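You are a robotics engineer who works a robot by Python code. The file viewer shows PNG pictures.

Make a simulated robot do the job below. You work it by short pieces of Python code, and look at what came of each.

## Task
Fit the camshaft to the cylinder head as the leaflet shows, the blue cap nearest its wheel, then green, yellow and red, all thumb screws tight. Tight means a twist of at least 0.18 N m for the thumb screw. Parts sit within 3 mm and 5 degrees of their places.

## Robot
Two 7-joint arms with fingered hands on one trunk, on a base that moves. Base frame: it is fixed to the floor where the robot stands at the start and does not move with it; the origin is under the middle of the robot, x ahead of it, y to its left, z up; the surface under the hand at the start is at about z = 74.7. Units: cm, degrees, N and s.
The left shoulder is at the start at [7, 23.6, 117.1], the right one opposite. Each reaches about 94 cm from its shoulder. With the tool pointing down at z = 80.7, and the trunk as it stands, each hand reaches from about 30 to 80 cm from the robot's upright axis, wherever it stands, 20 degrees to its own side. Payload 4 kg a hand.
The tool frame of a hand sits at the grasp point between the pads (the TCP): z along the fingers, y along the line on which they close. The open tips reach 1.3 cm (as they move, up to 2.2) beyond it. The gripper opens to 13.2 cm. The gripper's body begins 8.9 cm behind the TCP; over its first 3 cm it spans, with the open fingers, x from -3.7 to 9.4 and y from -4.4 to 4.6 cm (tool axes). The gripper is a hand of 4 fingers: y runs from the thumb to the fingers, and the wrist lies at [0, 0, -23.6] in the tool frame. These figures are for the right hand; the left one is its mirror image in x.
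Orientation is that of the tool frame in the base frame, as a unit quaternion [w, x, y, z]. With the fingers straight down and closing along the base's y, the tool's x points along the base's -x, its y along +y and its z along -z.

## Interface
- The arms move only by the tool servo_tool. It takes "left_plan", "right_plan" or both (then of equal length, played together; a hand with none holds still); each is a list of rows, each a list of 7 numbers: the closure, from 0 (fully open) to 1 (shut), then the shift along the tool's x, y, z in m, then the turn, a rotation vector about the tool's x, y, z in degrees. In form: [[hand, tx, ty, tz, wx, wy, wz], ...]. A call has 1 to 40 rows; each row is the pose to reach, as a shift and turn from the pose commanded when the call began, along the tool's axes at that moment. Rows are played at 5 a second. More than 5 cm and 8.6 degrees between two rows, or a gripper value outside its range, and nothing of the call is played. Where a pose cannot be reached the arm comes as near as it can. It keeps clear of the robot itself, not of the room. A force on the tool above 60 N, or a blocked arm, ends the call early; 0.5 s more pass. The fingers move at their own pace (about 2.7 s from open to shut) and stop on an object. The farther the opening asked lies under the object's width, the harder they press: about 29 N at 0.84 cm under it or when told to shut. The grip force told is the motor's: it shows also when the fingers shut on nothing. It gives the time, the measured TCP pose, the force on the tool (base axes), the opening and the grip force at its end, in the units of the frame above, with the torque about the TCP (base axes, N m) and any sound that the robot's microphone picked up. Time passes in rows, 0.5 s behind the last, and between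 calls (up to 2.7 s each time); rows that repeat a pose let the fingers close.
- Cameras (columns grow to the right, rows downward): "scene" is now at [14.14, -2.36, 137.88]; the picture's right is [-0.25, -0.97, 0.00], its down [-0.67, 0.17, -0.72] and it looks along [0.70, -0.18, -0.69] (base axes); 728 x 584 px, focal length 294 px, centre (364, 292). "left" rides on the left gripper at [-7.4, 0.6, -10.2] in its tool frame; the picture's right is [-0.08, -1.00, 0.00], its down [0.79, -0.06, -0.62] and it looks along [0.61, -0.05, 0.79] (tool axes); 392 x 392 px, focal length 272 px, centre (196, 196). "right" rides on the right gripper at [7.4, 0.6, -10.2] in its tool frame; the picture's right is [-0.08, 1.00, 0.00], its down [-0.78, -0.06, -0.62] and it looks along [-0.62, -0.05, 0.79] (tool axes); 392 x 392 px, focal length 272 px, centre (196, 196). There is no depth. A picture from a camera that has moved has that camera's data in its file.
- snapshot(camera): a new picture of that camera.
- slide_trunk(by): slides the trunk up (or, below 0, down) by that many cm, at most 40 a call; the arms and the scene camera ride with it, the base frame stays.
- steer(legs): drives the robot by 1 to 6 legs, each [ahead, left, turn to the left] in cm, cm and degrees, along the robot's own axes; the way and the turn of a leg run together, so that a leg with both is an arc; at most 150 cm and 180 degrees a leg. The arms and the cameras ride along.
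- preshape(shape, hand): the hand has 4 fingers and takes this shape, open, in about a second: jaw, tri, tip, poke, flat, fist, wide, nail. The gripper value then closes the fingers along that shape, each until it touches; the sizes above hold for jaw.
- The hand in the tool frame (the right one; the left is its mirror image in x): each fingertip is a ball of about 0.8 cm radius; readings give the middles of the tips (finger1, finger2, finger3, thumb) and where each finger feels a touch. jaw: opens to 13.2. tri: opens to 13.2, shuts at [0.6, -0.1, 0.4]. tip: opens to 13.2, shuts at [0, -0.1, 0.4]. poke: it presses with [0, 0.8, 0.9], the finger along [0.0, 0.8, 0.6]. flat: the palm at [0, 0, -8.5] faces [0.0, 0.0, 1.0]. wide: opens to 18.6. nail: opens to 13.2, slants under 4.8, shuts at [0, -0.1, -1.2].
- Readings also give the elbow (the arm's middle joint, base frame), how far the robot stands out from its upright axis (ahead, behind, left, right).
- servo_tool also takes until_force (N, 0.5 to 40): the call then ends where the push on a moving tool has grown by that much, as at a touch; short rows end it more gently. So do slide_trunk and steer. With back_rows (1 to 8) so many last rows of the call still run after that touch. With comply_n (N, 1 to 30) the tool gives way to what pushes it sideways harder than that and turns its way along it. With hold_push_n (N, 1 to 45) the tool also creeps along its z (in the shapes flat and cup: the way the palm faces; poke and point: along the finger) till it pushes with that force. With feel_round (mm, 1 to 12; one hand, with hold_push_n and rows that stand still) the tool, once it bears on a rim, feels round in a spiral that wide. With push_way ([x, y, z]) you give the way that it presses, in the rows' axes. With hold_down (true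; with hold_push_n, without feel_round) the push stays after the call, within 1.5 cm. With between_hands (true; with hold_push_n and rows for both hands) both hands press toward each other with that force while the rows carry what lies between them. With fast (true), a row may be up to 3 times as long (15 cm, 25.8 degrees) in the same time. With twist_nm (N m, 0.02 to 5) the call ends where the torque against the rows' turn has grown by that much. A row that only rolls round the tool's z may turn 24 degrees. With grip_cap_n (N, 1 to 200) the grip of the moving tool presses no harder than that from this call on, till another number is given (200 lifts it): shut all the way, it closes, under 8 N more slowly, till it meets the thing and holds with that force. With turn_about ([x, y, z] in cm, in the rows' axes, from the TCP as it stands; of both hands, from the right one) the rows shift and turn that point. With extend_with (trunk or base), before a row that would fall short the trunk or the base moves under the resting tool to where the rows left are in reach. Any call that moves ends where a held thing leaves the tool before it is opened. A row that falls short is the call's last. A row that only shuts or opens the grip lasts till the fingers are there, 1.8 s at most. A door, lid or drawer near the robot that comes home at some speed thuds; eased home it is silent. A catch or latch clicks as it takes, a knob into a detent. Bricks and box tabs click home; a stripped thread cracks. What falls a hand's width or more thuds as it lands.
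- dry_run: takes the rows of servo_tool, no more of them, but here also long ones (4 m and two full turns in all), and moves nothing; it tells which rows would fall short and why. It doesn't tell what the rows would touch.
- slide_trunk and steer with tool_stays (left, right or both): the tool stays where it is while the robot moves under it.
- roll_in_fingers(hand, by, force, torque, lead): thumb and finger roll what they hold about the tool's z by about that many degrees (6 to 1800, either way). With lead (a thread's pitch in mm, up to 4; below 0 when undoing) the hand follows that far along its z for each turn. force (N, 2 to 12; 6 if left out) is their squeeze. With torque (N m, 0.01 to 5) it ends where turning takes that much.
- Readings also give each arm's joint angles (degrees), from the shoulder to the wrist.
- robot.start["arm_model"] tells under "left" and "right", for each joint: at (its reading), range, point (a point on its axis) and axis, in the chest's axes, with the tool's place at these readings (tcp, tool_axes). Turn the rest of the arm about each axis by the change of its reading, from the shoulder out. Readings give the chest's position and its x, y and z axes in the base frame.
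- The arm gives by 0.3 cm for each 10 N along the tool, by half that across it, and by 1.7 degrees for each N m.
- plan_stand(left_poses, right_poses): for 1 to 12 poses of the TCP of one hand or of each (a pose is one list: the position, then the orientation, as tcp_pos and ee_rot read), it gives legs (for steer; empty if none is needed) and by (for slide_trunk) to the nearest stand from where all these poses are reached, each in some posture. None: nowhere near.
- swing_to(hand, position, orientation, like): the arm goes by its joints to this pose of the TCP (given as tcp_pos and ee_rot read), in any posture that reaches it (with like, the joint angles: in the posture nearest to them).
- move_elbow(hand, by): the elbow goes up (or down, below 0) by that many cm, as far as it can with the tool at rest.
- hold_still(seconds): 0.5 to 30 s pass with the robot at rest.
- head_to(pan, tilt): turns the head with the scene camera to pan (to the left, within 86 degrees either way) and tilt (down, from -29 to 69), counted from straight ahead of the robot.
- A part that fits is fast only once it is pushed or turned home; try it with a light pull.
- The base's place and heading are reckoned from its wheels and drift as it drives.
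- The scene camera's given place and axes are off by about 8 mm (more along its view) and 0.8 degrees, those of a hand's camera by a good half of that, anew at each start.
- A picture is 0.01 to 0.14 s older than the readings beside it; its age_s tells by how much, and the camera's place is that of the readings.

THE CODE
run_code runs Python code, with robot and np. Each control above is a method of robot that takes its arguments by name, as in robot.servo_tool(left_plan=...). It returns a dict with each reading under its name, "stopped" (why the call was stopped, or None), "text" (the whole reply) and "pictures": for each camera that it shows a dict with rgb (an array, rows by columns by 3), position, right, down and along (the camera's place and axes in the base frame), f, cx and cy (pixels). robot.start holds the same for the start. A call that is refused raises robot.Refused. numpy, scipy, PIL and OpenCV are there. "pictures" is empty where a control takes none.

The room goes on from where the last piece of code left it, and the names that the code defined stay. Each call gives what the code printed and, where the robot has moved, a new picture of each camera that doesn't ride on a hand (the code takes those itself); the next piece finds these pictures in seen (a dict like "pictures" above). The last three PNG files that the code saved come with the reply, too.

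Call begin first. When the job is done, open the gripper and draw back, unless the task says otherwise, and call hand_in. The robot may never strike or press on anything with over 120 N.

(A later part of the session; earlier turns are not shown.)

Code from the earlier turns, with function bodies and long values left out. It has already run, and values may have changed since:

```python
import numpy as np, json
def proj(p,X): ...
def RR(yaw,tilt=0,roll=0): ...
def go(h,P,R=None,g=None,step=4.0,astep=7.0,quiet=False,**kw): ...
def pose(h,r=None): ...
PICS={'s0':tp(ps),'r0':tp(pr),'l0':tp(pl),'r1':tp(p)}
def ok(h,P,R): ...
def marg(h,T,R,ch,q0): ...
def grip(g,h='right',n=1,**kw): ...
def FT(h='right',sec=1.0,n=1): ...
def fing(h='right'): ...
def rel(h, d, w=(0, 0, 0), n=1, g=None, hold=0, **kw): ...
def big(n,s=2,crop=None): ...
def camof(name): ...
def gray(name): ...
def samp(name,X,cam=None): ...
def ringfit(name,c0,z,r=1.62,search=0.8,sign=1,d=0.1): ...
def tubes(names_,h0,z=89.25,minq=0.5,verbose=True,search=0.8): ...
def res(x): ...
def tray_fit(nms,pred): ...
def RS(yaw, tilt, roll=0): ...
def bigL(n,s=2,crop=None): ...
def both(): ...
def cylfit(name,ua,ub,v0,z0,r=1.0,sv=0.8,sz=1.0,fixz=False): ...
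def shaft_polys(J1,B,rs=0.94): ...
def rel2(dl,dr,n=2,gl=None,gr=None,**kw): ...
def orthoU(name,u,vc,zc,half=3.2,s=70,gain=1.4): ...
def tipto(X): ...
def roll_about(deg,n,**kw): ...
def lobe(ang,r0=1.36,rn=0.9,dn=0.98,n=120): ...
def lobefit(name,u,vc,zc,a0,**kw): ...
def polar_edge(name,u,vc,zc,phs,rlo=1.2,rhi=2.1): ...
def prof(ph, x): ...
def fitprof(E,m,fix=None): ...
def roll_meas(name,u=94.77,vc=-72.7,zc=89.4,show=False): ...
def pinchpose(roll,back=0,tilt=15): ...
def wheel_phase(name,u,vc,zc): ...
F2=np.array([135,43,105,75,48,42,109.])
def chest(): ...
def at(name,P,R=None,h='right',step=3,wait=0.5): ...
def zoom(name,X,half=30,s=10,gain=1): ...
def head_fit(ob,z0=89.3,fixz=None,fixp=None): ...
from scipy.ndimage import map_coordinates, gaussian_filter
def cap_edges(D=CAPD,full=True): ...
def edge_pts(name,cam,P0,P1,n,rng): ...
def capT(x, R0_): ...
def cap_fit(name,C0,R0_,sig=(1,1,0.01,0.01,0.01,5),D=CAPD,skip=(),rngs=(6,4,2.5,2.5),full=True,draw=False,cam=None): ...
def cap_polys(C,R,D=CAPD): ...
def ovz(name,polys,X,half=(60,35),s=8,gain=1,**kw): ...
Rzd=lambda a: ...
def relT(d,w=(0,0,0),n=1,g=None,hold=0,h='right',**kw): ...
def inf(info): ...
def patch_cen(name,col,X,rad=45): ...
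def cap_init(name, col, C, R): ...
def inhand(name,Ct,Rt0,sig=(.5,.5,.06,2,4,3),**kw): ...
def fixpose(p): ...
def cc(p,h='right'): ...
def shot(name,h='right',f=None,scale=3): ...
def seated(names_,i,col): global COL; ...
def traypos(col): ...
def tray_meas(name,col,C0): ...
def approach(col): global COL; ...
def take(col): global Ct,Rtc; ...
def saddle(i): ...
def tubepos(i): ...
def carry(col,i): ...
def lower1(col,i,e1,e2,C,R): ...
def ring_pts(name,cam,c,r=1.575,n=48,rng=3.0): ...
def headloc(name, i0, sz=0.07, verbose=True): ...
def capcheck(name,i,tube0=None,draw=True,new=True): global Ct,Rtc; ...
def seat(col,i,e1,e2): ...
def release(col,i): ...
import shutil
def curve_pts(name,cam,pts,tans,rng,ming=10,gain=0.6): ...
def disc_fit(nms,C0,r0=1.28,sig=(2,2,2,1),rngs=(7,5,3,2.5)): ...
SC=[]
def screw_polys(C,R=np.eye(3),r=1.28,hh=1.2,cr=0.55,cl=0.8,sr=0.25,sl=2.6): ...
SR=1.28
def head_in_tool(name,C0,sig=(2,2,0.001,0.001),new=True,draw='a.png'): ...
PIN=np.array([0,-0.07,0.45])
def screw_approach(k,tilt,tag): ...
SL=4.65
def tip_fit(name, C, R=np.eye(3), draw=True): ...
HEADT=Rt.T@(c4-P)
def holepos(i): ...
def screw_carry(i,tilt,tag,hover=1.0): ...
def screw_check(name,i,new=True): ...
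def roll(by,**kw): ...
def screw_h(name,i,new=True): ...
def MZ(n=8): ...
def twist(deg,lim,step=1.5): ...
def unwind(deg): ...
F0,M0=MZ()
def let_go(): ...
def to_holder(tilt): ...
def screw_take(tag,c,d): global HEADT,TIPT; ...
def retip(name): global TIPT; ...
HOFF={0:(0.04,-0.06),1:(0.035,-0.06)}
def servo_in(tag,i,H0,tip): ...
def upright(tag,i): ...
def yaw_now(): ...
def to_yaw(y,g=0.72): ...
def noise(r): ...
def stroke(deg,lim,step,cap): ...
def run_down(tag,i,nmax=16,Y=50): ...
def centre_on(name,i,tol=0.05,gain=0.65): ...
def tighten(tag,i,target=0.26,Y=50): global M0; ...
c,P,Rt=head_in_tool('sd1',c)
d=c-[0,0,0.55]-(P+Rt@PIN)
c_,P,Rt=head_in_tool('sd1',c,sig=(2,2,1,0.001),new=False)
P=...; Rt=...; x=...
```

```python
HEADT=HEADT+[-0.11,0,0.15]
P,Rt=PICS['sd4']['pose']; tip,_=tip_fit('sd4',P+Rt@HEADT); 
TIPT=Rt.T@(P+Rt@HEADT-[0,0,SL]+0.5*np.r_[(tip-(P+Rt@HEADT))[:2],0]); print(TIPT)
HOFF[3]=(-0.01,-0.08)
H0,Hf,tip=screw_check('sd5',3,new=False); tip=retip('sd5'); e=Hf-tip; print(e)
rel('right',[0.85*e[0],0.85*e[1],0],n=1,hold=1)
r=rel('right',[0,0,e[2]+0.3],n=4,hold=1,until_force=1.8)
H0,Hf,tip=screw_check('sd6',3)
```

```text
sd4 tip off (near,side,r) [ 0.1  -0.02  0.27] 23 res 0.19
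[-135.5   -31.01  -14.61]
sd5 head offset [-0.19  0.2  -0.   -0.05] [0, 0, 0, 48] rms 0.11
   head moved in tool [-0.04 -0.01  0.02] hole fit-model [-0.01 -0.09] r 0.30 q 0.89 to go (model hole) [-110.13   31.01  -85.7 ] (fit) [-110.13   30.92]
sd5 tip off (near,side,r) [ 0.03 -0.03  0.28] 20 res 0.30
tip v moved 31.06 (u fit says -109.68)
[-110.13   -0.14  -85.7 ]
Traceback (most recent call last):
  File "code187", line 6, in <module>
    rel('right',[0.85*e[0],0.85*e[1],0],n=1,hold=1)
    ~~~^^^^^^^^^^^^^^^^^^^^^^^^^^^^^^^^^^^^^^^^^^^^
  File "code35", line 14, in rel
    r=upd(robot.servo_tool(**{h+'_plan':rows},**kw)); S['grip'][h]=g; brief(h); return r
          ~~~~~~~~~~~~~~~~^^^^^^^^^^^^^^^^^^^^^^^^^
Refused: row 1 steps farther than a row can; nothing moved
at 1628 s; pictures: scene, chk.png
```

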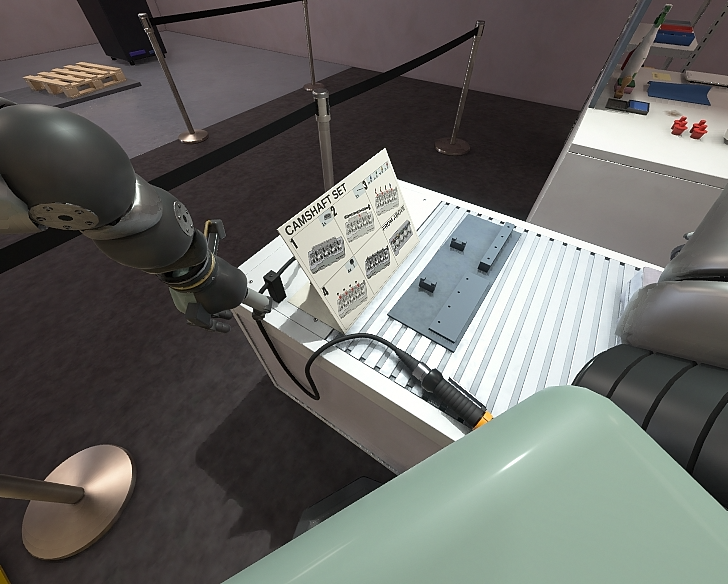

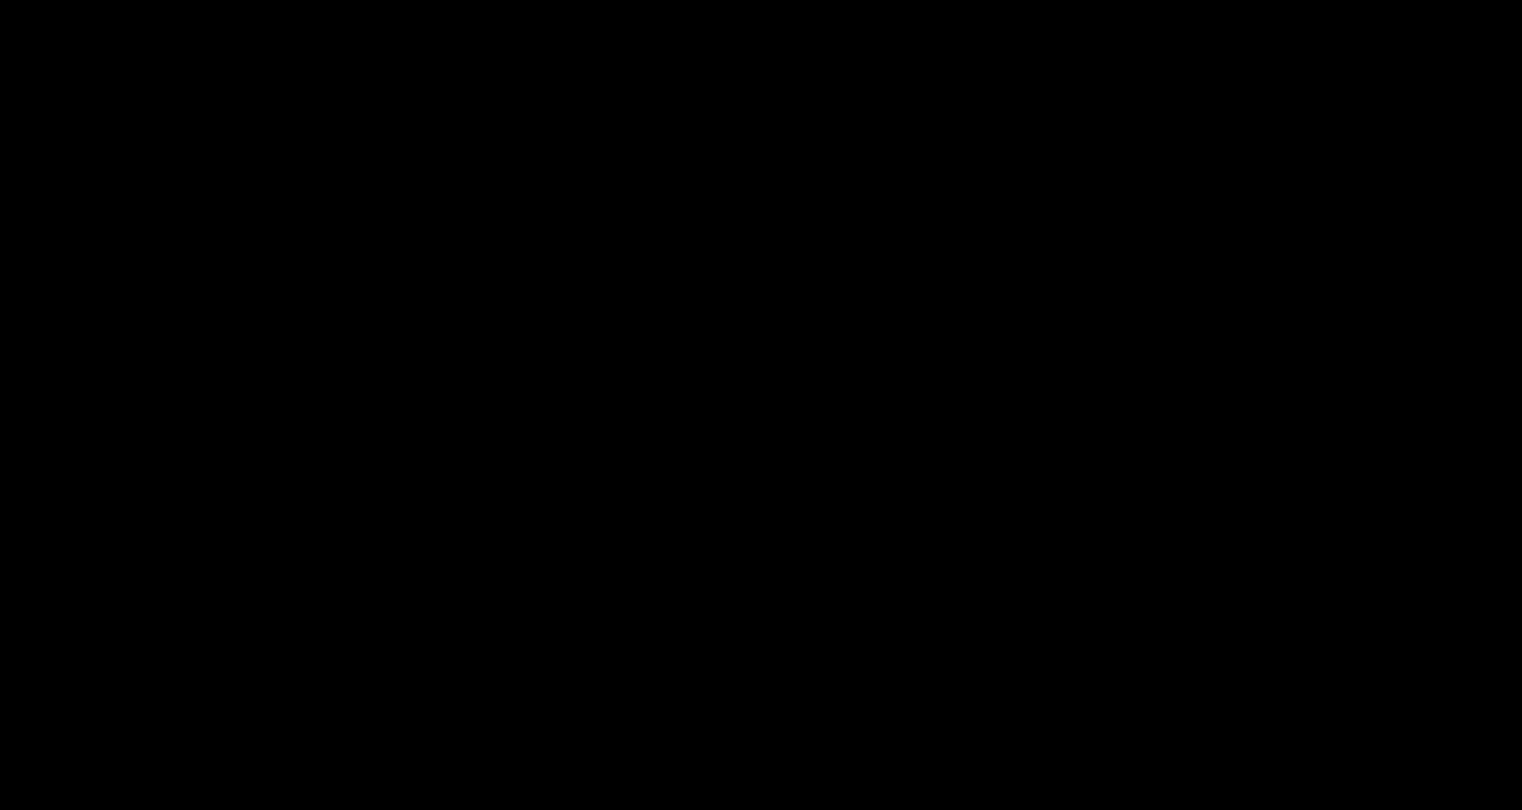

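```python
P,Rt=PICS['sd4']['pose']; Ch=P+Rt@HEADT; tip,_=tip_fit('sd4',Ch)
TIPT=Rt.T@(Ch-[0,0,SL]+0.5*np.r_[(tip-Ch)[:2],0]-P); print(TIPT)
H0,Hf,tip=screw_check('sd5',3,new=False); tip=retip('sd5'); e=Hf-tip; print(e)
assert np.abs(e).max()<1.2
rel('right',[0.85*e[0],0.85*e[1],0],n=1,hold=1)
r=rel('right',[0,0,e[2]+0.3],n=4,hold=1,until_force=1.8)
H0,Hf,tip=screw_check('sd6',3)
```

```text
sd4 tip off (near,side,r) [ 0.1  -0.02  0.27] 23 res 0.19
[ 2.05 -0.03  4.  ]
sd5 head offset [-0.19  0.2  -0.   -0.05] [0, 0, 0, 48] rms 0.11
   head moved in tool [-0.04 -0.01  0.02] hole fit-model [-0.01 -0.09] r 0.30 q 0.89 to go (model hole) [-0.41 -0.07 -0.71] (fit) [-0.42 -0.16]
sd5 tip off (near,side,r) [ 0.03 -0.03  0.28] 20 res 0.30
tip v moved -0.02 (u fit says 0.04)
[-0.42 -0.14 -0.71]
right t 1628.6 pos [ 97.51 -74.34  97.  ] z [0.502, 0.002, -0.865] yaw 0.1 F [-0.3 -0.1  0.1] M [ 0.05 -0.04 -0.04] w 2.33 gf 9.9 J [140.1, 49.5, 85.3, 79.0, 53.3, 6.3, 98.4] stop None
right t 1629.8 pos [ 97.51 -74.38  96.66] z [0.502, 0.002, -0.865] yaw 0.1 F [-0.3 -0.   0.5] M [-0.01 -0.02  0.01] w 2.33 gf 10.1 J [140.0, 49.9, 85.6, 78.6, 53.1, 6.2, 98.5] stop None
sd6 head offset [-0.19  0.13  0.01  0.05] [0, 0, 0, 48] rms 0.10
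   head moved in tool [-0.04 -0.01  0.02] hole fit-model [ 0.01 -0.07] r 0.31 q 0.92 to go (model hole) [-0.13  0.19 -0.54] (fit) [-0.12  0.12]
at 1630 s; pictures: scene, chk.png
```

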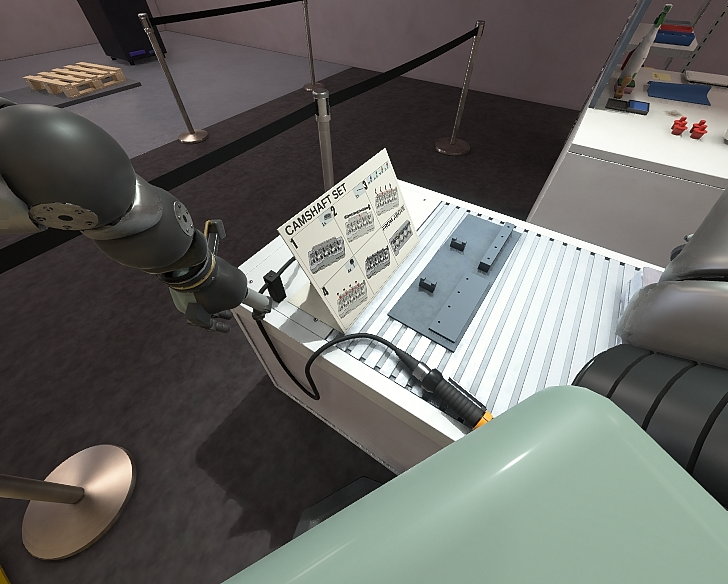

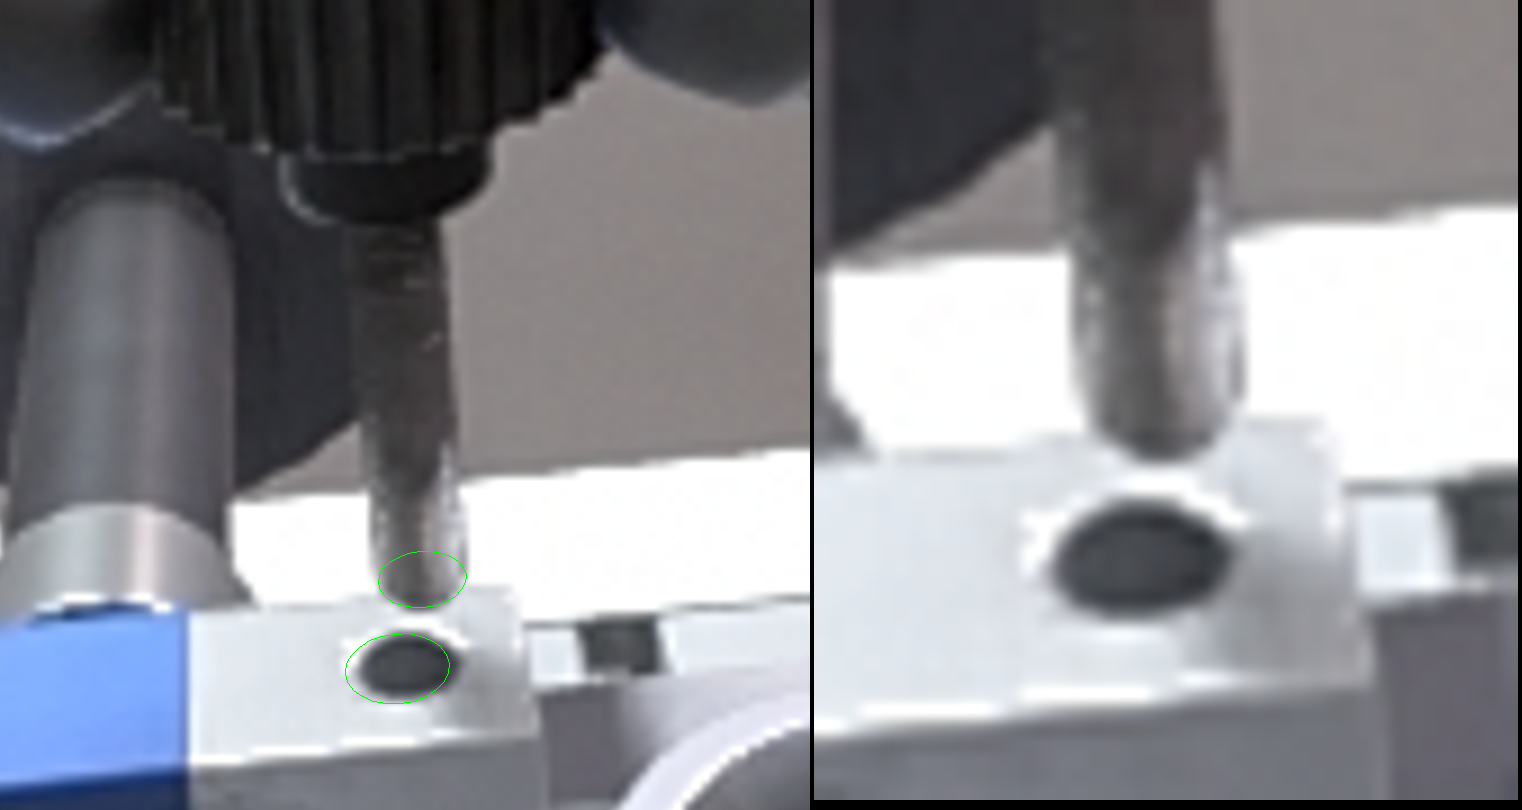

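```python
HOFF[3]=(0.0,-0.06)
e=H0+np.r_[HOFF[3],0]-tip; assert np.abs(e).max()<1
rel('right',[0.65*e[0],0.65*e[1],-0.25],n=2,hold=1,until_force=1.8)
H0,Hf,tip=screw_check('sd7',3); shutil.copy('chk.png','a.png')
r,H0,tip=servo_in('sd',3,H0,tip)
```

```text
right t 1630.7 pos [ 97.37 -74.32  96.43] z [0.502, 0.002, -0.865] yaw 0.1 F [-0.8  1.  -0.4] M [-0.    0.03  0.02] w 2.33 gf 10.5 J [139.7, 49.8, 85.9, 79.1, 52.9, 5.8, 98.2] stop None
sd7 head offset [-0.15  0.13  0.01  0.08] [0, 0, 0, 48] rms 0.11
   head moved in tool [-0.04 -0.01  0.02] hole fit-model [ 0.02 -0.07] r 0.32 q 0.74 to go (model hole) [-0.03  0.11 -0.29] (fit) [-0.01  0.04]
right t 1633.0 pos [ 97.43 -74.26  95.63] z [0.502, 0.002, -0.865] yaw 0.1 F [-0.3  0.8 -0.6] M [-0.02  0.    0.02] w 2.33 gf 9.5 J [139.2, 50.4, 86.8, 79.2, 52.3, 5.2, 97.9] stop None
(array([ 0.16,  0.05, -0.53]), array([-0.  , -0.01,  0.04]))
sd8 head offset [-0.17  0.15  0.    0.01] [0, 0, 0, 48] rms 0.15
   head moved in tool [-0.05 -0.    0.03] hole fit-model [ 0.44 -0.07] r 0.29 q 0.55 to go (model hole) [-0.02  0.11  0.5 ] (fit) [0.42 0.04]
at 1634 s; pictures: scene, a.png, chk.png
```

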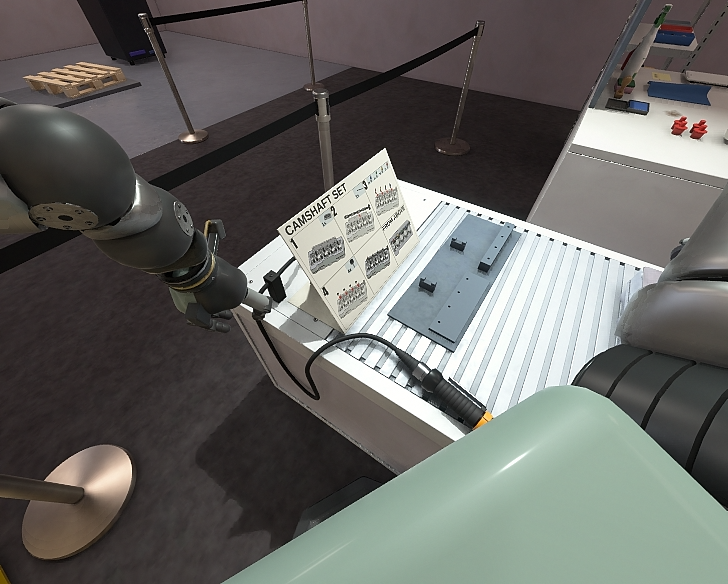

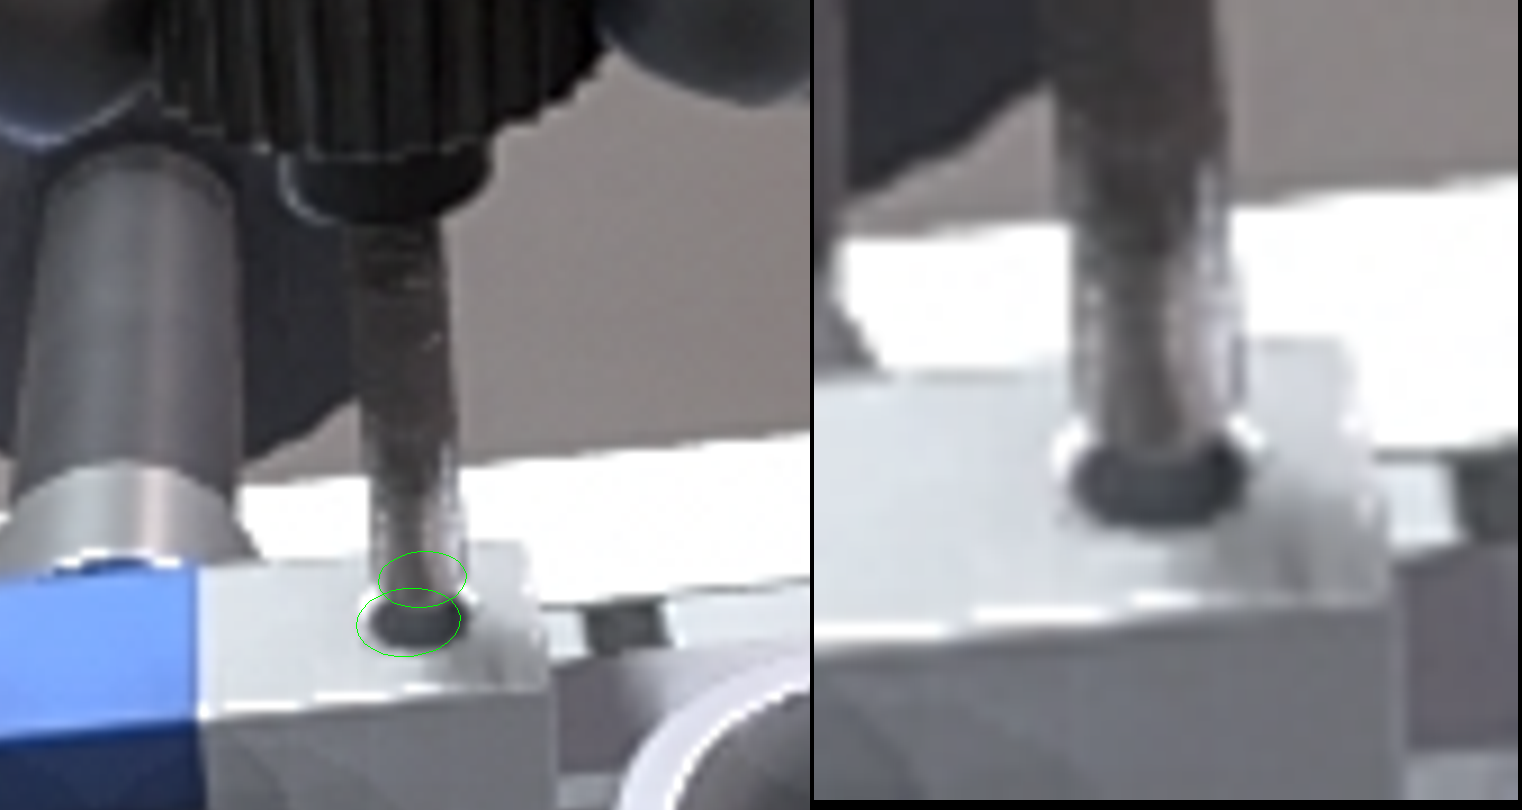

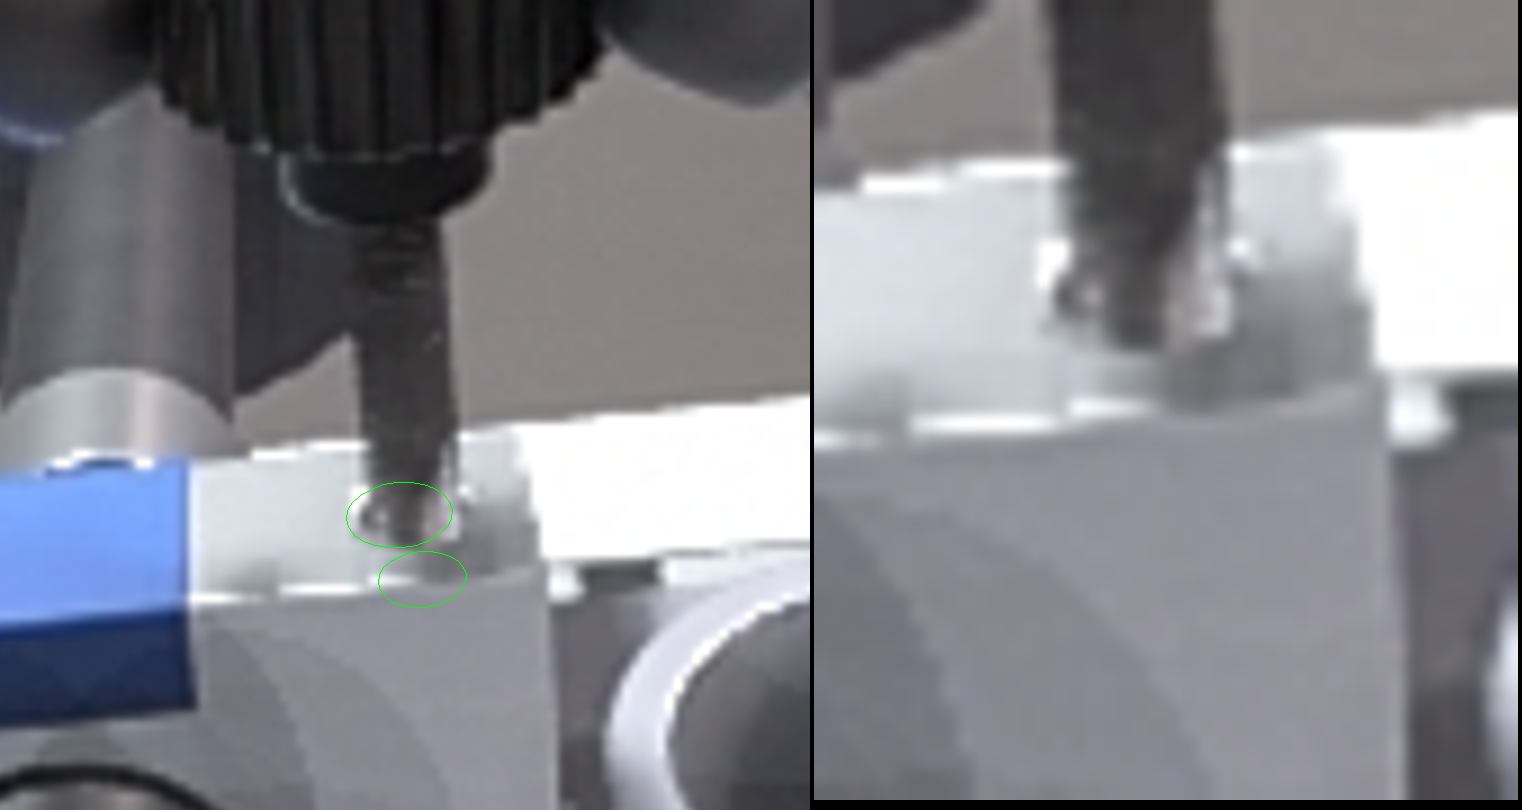

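```python
r=rel('right',[0.0,0.02,-2.1],n=15,hold=1,until_force=2.5); print(FT())
c,d=screw_h('sd9',3); fing(); zoom('sd9',holepos(3)+[0,0,1],(60,50),8,1.4).save('a.png')
for y in (-50,0,50): print(y,marg('right',[97.8,-74.3,93.5],RR(y),chest(),F2))
```

```text
right t 1637.9 pos [ 97.48 -74.29  93.58] z [0.502, 0.002, -0.865] yaw 0.1 F [-1.  -0.5  1.7] M [0.03 0.02 0.  ] w 2.35 gf 10.5 J [137.9, 51.9, 89.3, 79.0, 50.7, 4.0, 97.2] stop stopped in row 16 (right hand): the force on the tool changed by as much as was asked; the commanded pose now lies on the row's line, as far along as the tool got
(array([-0.94, -0.09,  1.48]), array([-0.  , -0.01, -0.02]))
sd9 head top over cap 2.241 v off -0.02 47 0.23 mid-head in tool [ 0.03 -0.01  0.32]
{'right_gripper_width': 2.35, 'right_grasp_force': 10.4, 'right_fingertips': [[2.31, 7.76, 0.33], [0.01, 1.86, 0.41], [-2.39, 8.07, 0.36], [0.06, -1.96, 0.22]], 'right_touch': [None, [-0.13, 1.31, 0.45], None, [-0.08, -1.32, 0.39]]}
-50 (12, array([157.34,  67.14, 108.78,  43.19,  13.45,  67.27, 130.4 ]))
0 (16, array([153.01,  71.13, 103.94,  34.69,  38.97,  67.92, 102.21]))
50 (17, array([152.13,  72.91, 103.69,  31.13,  44.2 ,  68.68,  57.06]))
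at 1639 s; pictures: scene, a.png
```

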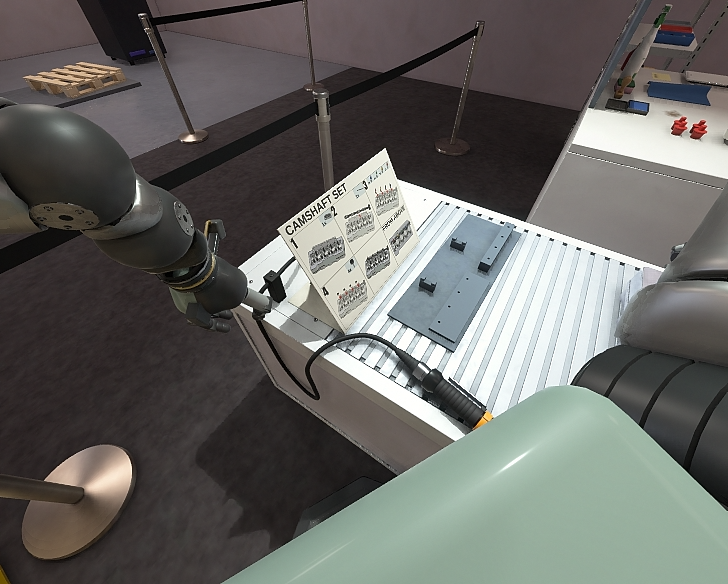

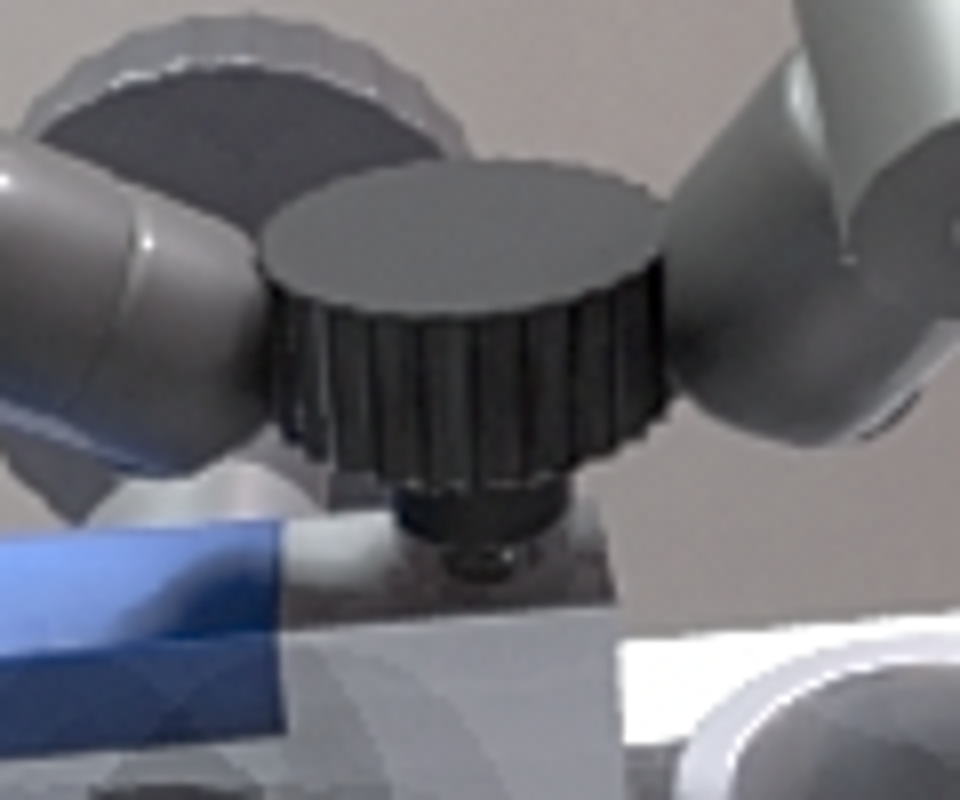

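```python
grip(0.70,n=2)
Pg=c-[0,0,0.55]-RR(0)@np.array([0.06,-0.07,0.42]); print(Pg); assert np.linalg.norm(Pg-pose('right')[0])<1 and ok('right',Pg,RR(0))
r=go('right',Pg,RR(0),step=0.5,astep=2.5,until_force=4); assert not r['stopped']
for k in range(3):
    if np.abs(centre_on('sd11',3,tol=0.08)).max()<=0.08: break
print(run_down('sd',3,nmax=4,Y=45)); to_yaw(0); screw_h('sd12',3); big('sd12',2).save('a.png')
```

```text
[ 97.68 -74.29  93.73]
right t 1643.8 pos [ 97.71 -74.35  93.73] z [0.0, 0.004, -1.0] yaw 0.0 F [ 0.4 -0.2 -0.7] M [ 0.    0.02 -0.04] w 4.12 gf 0.0 J [153.7, 73.6, 101.2, 29.4, 49.0, 68.9, 111.1] stop None
sd11 head top over cap 2.222 v off 0.01 48 0.24 mid-head in tool [-0.    0.06  0.46]
centred by [ 0.05  0.13 -0.04]
sd11 head top over cap 2.199 v off -0.01 47 0.35 mid-head in tool [ 0.1  -0.06  0.42]
sdr head top over cap 2.263 v off -0.01 48 0.77 mid-head in tool [ 0.1  -0.09  0.32]
centred by [-0.02 -0.05  0.1 ]
stroke 90 deg  F [2.9 0.2 0.8] Mz -0.01 stop 
stroke 90 deg  F [ 2.3  1.1 -0.5] Mz 0.01 stop 
sdr head top over cap 2.276 v off 0.03 48 0.65 mid-head in tool [ 0.02 -0.1   0.46]
stroke 90 deg  F [-1.2  3.   1.5] Mz 0.01 stop 
stroke 90 deg  F [2.2 2.7 0.7] Mz 0.01 stop 
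False
sd12 head top over cap 2.148 v off -0.01 48 0.33 mid-head in tool [ 0.03 -0.1   0.45]
at 1685 s; pictures: scene, a.png
```

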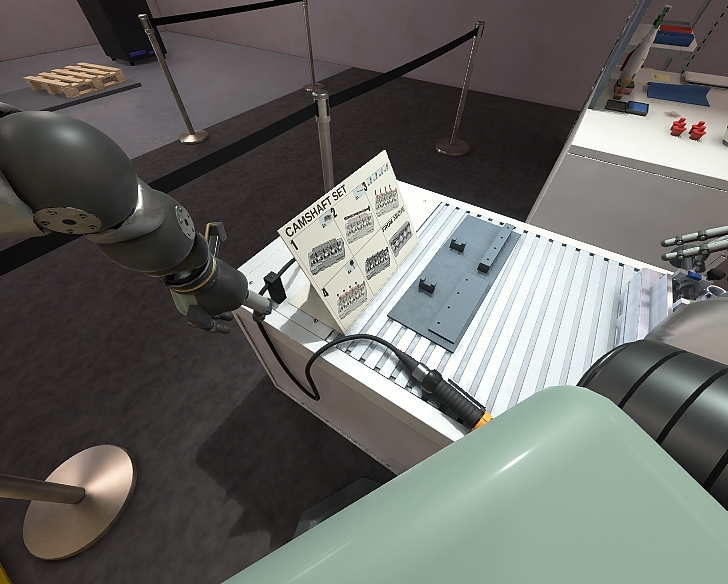

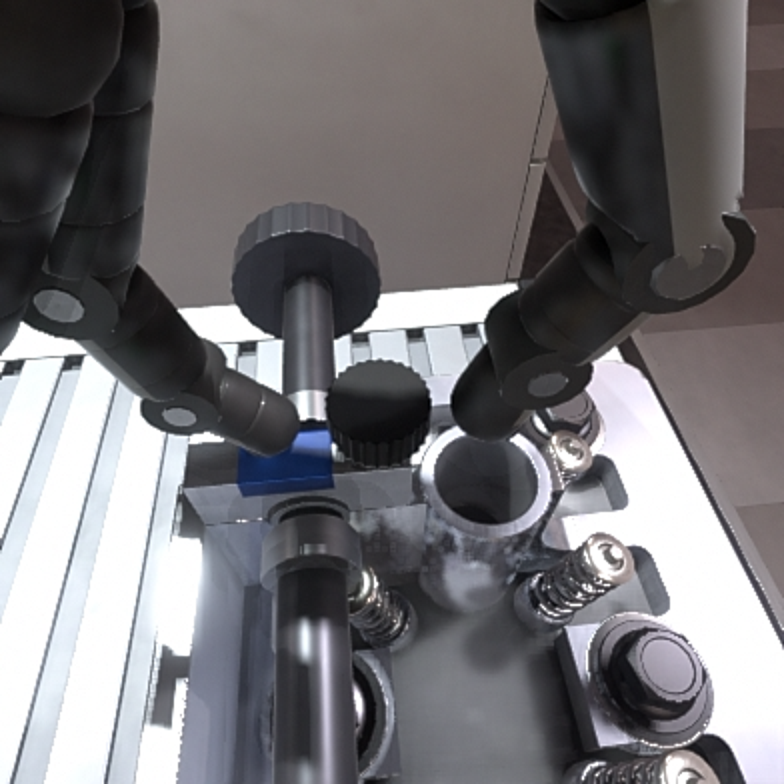

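```python
def run_down(tag,i,nmax=16,Y=50):
    for k in range(nmax):
        to_yaw(Y)
        if k%2==0: centre_on(tag+'r',i,tol=0.1)
        r=stroke(2*Y,0.09,6,10)
        if r['stopped']:
            F_,M_=MZ(4); print('   held %.3f'%M_[2])
            if M_[2]>0.035: grip(0.72,n=1); return True
        grip(0.72,n=1)
    return False
print(run_down('sd',3,nmax=16,Y=45)); to_yaw(0); screw_h('sd13',3); big('sd13',2).save('a.png'); print(chest()[0])
```

```text
sdr head top over cap 2.225 v off 0.03 48 0.7 mid-head in tool [ 0.   -0.12  0.48]
stroke 90 deg  F [3.7 1.7 0.2] Mz 0.00 stop 
stroke 90 deg  F [1.9 0.7 0.8] Mz 0.03 stop 
sdr head top over cap 2.147 v off 0.09 47 0.51 mid-head in tool [-0.07 -0.13  0.49]
centred by [ 0.12  0.04 -0.07]
stroke 90 deg  F [ 3.5 -1.8 -0.3] Mz 0.01 stop 
stroke 90 deg  F [ 1.4 -0.7  0.7] Mz 0.03 stop 
sdr head top over cap 2.131 v off 0.02 47 0.77 mid-head in tool [ 0.11 -0.06  0.36]
stroke 90 deg  F [ 1.2 -2.5  1.1] Mz 0.03 stop 
stroke 90 deg  F [ 3.4 -1.3  0. ] Mz 0.08 stop 
sdr head top over cap 2.094 v off -0.00 48 0.81 mid-head in tool [ 0.1  -0.09  0.3 ]
centred by [-0.02 -0.05  0.12]
stroke 90 deg  F [-0.8  1.6  0.1] Mz 0.03 stop 
stroke 90 deg  F [ 0.7 -0.5 -0.7] Mz 0.01 stop 
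sdr head top over cap 2.010 v off 0.03 47 0.51 mid-head in tool [ 0.09 -0.06  0.48]
stroke 90 deg  F [-0.6  0.2  0.3] Mz 0.03 stop 
stroke 90 deg  F [ 0.1 -0.8  0.7] Mz 0.05 stop 
sdr head top over cap 2.049 v off -0.01 47 0.64 mid-head in tool [ 0.04 -0.06  0.41]
stroke 90 deg  F [-0.1  0.4  0.2] Mz 0.03 stop 
stroke 90 deg  F [-0.8 -0.1 -0.5] Mz 0.06 stop 
sdr head top over cap 1.933 v off -0.00 47 0.78 mid-head in tool [ 0.12 -0.18  0.46]
centred by [ 0.03 -0.12 -0.04]
stroke 90 deg  F [ 0.3  1.9 -0.5] Mz 0.00 stop 
stroke 90 deg  F [ 2.1  1.3 -0.9] Mz 0.07 stop 
sdr head top over cap 1.945 v off 0.01 48 0.43 mid-head in tool [-0.03 -0.09  0.43]
stroke 20 deg  F [ 2.2 -0.3 -0.1] Mz 0.01 stop stopped in row 4 (right hand): the torque grew by the amount asked; th
   held 0.068
True
sd13 head top over cap 1.830 v off -0.01 46 0.37 mid-head in tool [ 0.05 -0.1   0.53]
[ 10.57 -44.85 119.8 ]
at 1834 s; pictures: scene, a.png
```

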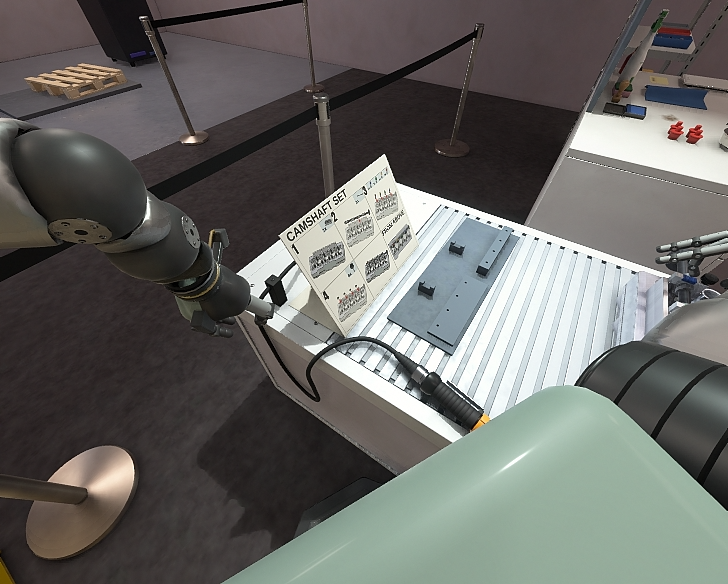

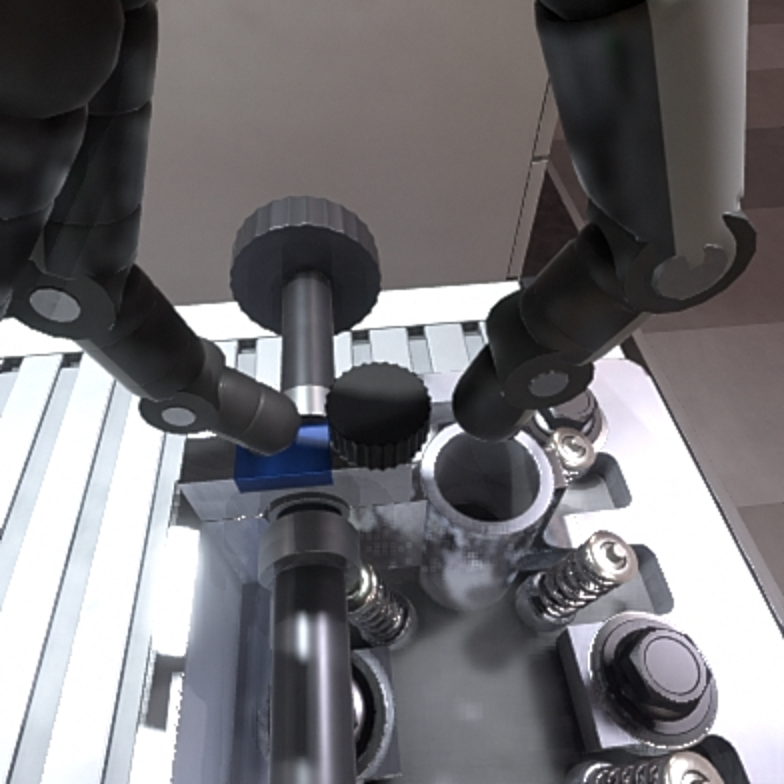

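```python
print('final',tighten('sd',3,Y=45))
```

```text
sdt head top over cap 1.926 v off -0.00 46 0.65 mid-head in tool [ 0.12 -0.13  0.35]
right t 1841.7 pos [ 97.82 -74.15  93.42] z [-0.005, 0.005, -1.0] yaw 31.4 F [ 1.9 -2.7  0.1] M [-0.02 -0.    0.15] w 2.12 gf 22.1 J [146.0, 81.0, 110.7, 17.3, 56.2, 73.3, 87.7] stop None
   F [ 2.39 -3.03 -0.04] twist held 0.147
right t 1849.1 pos [ 97.84 -74.18  93.46] z [0.0, 0.004, -1.0] yaw 1.4 F [2.4 1.3 0.3] M [-0.    0.03  0.21] w 2.11 gf 21.5 J [146.1, 80.1, 109.0, 19.5, 55.5, 71.0, 116.6] stop None
   F [ 1.87  1.62 -0.03] twist held 0.228
right t 1855.0 pos [ 97.82 -74.17  93.44] z [0.002, 0.001, -1.0] yaw -13.0 F [ 3.5 -1.2  0.2] M [ 0.03 -0.01  0.26] w 2.11 gf 22.0 J [147.0, 77.3, 105.6, 24.6, 53.7, 67.5, 128.9] stop None
   F [ 3.43 -0.58 -0.1 ] twist held 0.271
final 0.27083333333333337
at 1859 s; pictures: scene
```

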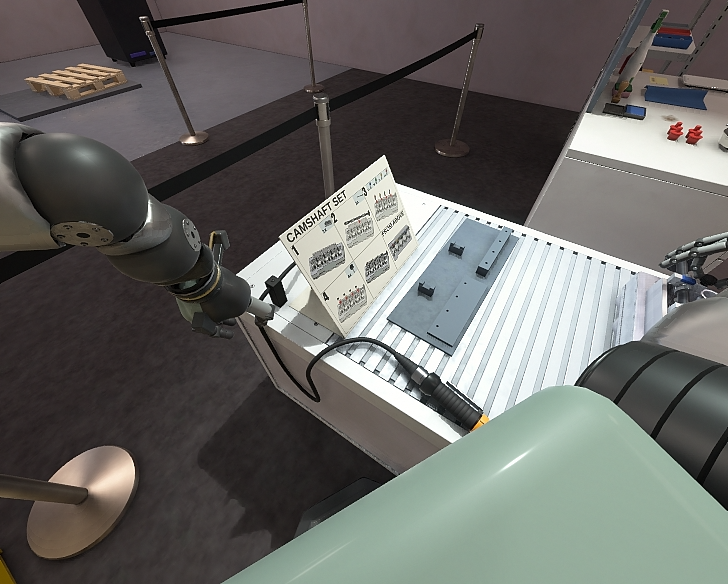

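```python
def recheck(i):
    global M0
    H=holepos(i); Pg=H+[-0.1,0,1.85-0.55]-RR(0)@np.array([0.06,-0.07,0.42])
    p,_=pose('right'); go('right',[Pg[0],Pg[1],99.5],RR(0),g=0.68,step=3,quiet=True)
    r=go('right',Pg+[0,0,2.2],RR(0),step=1.5,quiet=True,until_force=4); assert not r['stopped']
    c,d=screw_h('v%d'%i,i); Pg2=c-[0,0,0.55]-RR(0)@np.array([0.06,-0.07,0.42]); assert np.linalg.norm(Pg2-Pg)<0.6
    r=go('right',Pg2,RR(0),step=0.5,quiet=True,until_force=3); assert not r['stopped']
    centre_on('v%d'%i,i,tol=0.08)
    F0,M0=MZ(6); r=grip(1.0,n=2,grip_cap_n=22)
    tq=twist(6,0.27,step=1)
    if tq<0.22: tq=twist(3,0.1,step=1)
    print('screw',i,'holds',round(tq,3)); let_go()
let_go()
for i in (2,1,0): recheck(i)
```

```text
right t 1864.2 pos [ 97.85 -74.22 100.01] z [0.002, -0.0, -1.0] yaw -13.4 F [-0.4  0.2 -0.1] M [-0.01 -0.01  0.03] w 4.34 gf 0.0 J [161.8, 72.8, 98.1, 24.7, 52.5, 76.5, 128.3] stop None
v2 head top over cap 1.801 v off -0.01 44 0.25 mid-head in tool [0.14 0.15 2.59]
v2 head top over cap 1.798 v off -0.02 44 0.38 mid-head in tool [ 0.07 -0.17  0.27]
centred by [-0.02 -0.1   0.15]
right t 1876.6 pos [ 87.63 -74.41  93.15] z [-0.002, 0.0, -1.0] yaw -5.5 F [-1.5 -0.   0.4] M [0.01 0.05 0.17] w 2.26 gf 21.6 J [134.5, 55.1, 86.8, 69.8, 64.2, 33.9, 112.5] stop None
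   F [-1.23 -0.87 -0.06] twist held 0.158
right t 1881.8 pos [ 87.64 -74.39  93.16] z [-0.0, -0.002, -1.0] yaw -8.4 F [-1.3 -2.2 -0.4] M [-0.02  0.03  0.24] w 2.25 gf 22.2 J [134.8, 54.7, 87.0, 70.4, 63.3, 34.0, 114.8] stop None
   F [-1.   -2.15  0.07] twist held 0.233
screw 2 holds 0.233
right t 1890.6 pos [ 87.79 -74.52  99.86] z [0.001, 0.004, -1.0] yaw -8.7 F [-0.8  0.7  0.3] M [-0.03 -0.   -0.02] w 4.32 gf 0.1 J [143.4, 51.4, 79.3, 68.1, 68.2, 40.5, 118.5] stop None
v1 head top over cap 1.827 v off -0.03 47 0.59 mid-head in tool [-0.02  0.02  2.74]
v1 head top over cap 1.795 v off -0.02 44 0.36 mid-head in tool [ 0.08 -0.17  0.61]
centred by [-0.03 -0.1  -0.19]
right t 1902.8 pos [ 77.44 -74.6   93.41] z [-0.001, 0.004, -1.0] yaw -5.3 F [ 1.  -1.8  0.2] M [-0.   -0.01  0.21] w 2.32 gf 21.9 J [131.4, 46.5, 81.6, 96.6, 63.3, 24.1, 95.1] stop None
   F [ 1.9  -1.5   0.46] twist held 0.201
right t 1907.8 pos [ 77.44 -74.61  93.41] z [-0.002, 0.002, -1.0] yaw -8.5 F [ 2.6 -1.7  0.8] M [ 0.01 -0.02  0.24] w 2.32 gf 22.4 J [131.9, 46.5, 81.6, 96.6, 62.8, 24.5, 98.1] stop None
   F [ 2.69 -1.39  0.6 ] twist held 0.191
screw 1 holds 0.191
right t 1917.0 pos [ 77.29 -74.77  99.65] z [-0.005, 0.005, -1.0] yaw -8.9 F [ 0.3 -0.1 -0.4] M [-0.01  0.    0.03] w 4.21 gf 0.1 J [136.8, 42.3, 73.4, 95.6, 68.1, 30.8, 100.6] stop None
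v0 head top over cap 1.914 v off -0.02 45 0.34 mid-head in tool [ 0.02 -0.12  2.61]
v0 head top over cap 1.794 v off -0.02 47 0.53 mid-head in tool [ 0.21 -0.21  0.64]
centred by [-0.16 -0.14 -0.21]
right t 1928.1 pos [ 67.24 -74.74  93.44] z [-0.002, 0.002, -1.0] yaw -5.6 F [1.  1.3 0.2] M [ 0.07 -0.02  0.08] w 2.05 gf 22.0 J [131.0, 43.4, 75.4, 116.5, 63.1, 18.5, 78.0] stop None
   F [ 1.01  2.07 -0.02] twist held 0.127
right t 1933.5 pos [ 67.26 -74.75  93.44] z [-0.0, -0.002, -1.0] yaw -8.6 F [-1.   0.8 -0.2] M [ 0.03 -0.01  0.2 ] w 2.03 gf 22.0 J [131.1, 43.1, 75.6, 116.6, 62.5, 18.6, 81.1] stop None
   F [-1.45  0.78  0.03] twist held 0.194
screw 0 holds 0.194
right t 1942.5 pos [ 67.22 -74.74  99.95] z [-0.005, -0.003, -1.0] yaw -8.7 F [ 1.   0.5 -0.1] M [ 0.01 -0.02  0.02] w 4.17 gf 0.1 J [134.2, 38.2, 66.1, 115.9, 68.1, 26.5, 82.8] stop None
at 1942 s; pictures: scene
```

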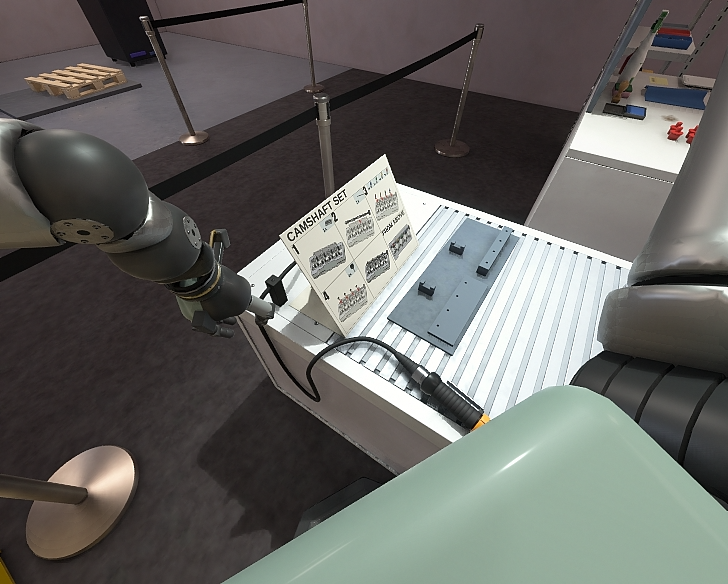

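```python
def flute_phase(name,i):
    # angle of the knurl's pattern in the bench frame, from the near side of the head
    c,d=screw_h_q(name,i); cam=camof(name); im=np.asarray(PICS[name]['rgb']).astype(float).mean(2)
    v=cam['position']-c; a0=np.arctan2(v[1],v[0]); an=a0+np.radians(np.linspace(-40,40,161)); pr=0
    for dz in (0.35,0.55,0.75):
        uv=np.array([proj(cam,c+[1.27*np.cos(a),1.27*np.sin(a),-dz]) for a in an]); pr=pr+map_coordinates(im,[uv[:,1]-.5,uv[:,0]-.5],order=1)
    pr=pr-gaussian_filter(pr,20); w=np.hanning(len(an)); z=(pr*w*np.exp(1j*NF*an)).sum()
    return np.degrees(np.angle(z))/NF,{n_:round(abs((pr*w*np.exp(1j*n_*an)).sum())) for n_ in (20,24,28,32)}
def screw_h_q(name,i):
    d=headloc(name,i,verbose=False); H0=holepos(i)+d+[0.0,-0.03,0]
    x,n,e=disc_fit([name],H0+[0,0,1.83],SR,sig=(0.001,1,2,0.001),rngs=(4,2.5)); return x[:3],d
NF=28
def recheck2(i,steps=(4,3,3,3,3,3,3),goal=0.255):
    global M0
    H=holepos(i); Pg=H+[-0.1,0,1.85-0.55]-RR(0)@np.array([0.06,-0.07,0.42])
    go('right',[Pg[0],Pg[1],99.5],RR(8),g=0.68,step=3,quiet=True)
    r=go('right',Pg+[0,0,2.2],RR(8),step=1.5,quiet=True,until_force=4); assert not r['stopped']
    c,d=screw_h('v%d'%i,i); Pg2=c-[0,0,0.55]-RR(8)@np.array([0.06,-0.07,0.42]); assert np.linalg.norm(Pg2-Pg)<0.6
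    r=go('right',Pg2,RR(8),step=0.5,quiet=True,until_force=3); assert not r['stopped']
    for k in range(3):
        if np.abs(centre_on('v%d'%i,i,tol=0.08)).max()<=0.08: break
    F0,M0=MZ(12); print('baseline',M0.round(3).tolist()); r=grip(1.0,n=2,grip_cap_n=24); fing(); shot('vv'); print('phase',flute_phase('vv',i))
    for s_ in steps:
        tq=twist(s_,0.15,step=1); shot('vv'); print('   hand yaw %.1f  knurl phase %.1f'%(yaw_now(),flute_phase('vv',i)[0]))
        if tq>=goal: break
    return tq
tq=recheck2(1)
```

```text
v1 head top over cap 1.808 v off 0.00 47 0.45 mid-head in tool [0.07 0.06 2.57]
v1 head top over cap 1.799 v off 0.00 45 0.48 mid-head in tool [ 0.27 -0.1   0.34]
centred by [-0.21 -0.06  0.08]
v1 head top over cap 1.852 v off 0.00 47 0.81 mid-head in tool [ 0.1  -0.07  0.41]
baseline [-0.0, 0.002, -0.008]
{'right_gripper_width': 2.12, 'right_grasp_force': 23.9, 'right_fingertips': [[2.19, 8.08, 0.23], [0.0, 1.73, 0.54], [-2.27, 8.17, 0.19], [0.04, -1.96, 0.24]], 'right_touch': [None, [-0.01, 1.22, 0.47], None, [0.03, -1.3, 0.31]]}
phase (np.float64(-4.665062891349225), {20: 121, 24: 235, 28: 360, 32: 291})
right t 1957.6 pos [ 77.39 -74.67  93.28] z [-0.002, 0.002, -1.0] yaw 4.3 F [-3.2  1.4 -0.9] M [0.07 0.04 0.14] w 2.12 gf 23.9 J [132.4, 46.2, 81.8, 96.8, 62.0, 24.7, 85.0] stop None
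   F [-2.41  1.13  0.02] twist held 0.149
   hand yaw 4.2  knurl phase -3.4
right t 1962.6 pos [ 77.4  -74.68  93.28] z [-0.002, 0.004, -1.0] yaw 1.5 F [-3.5  1.4  0.1] M [0.04 0.03 0.25] w 2.12 gf 24.5 J [133.0, 46.2, 81.8, 96.9, 61.5, 24.8, 87.4] stop None
   F [-2.71  1.51 -0.06] twist held 0.265
   hand yaw 1.5  knurl phase -4.8
at 1967 s; pictures: scene
```

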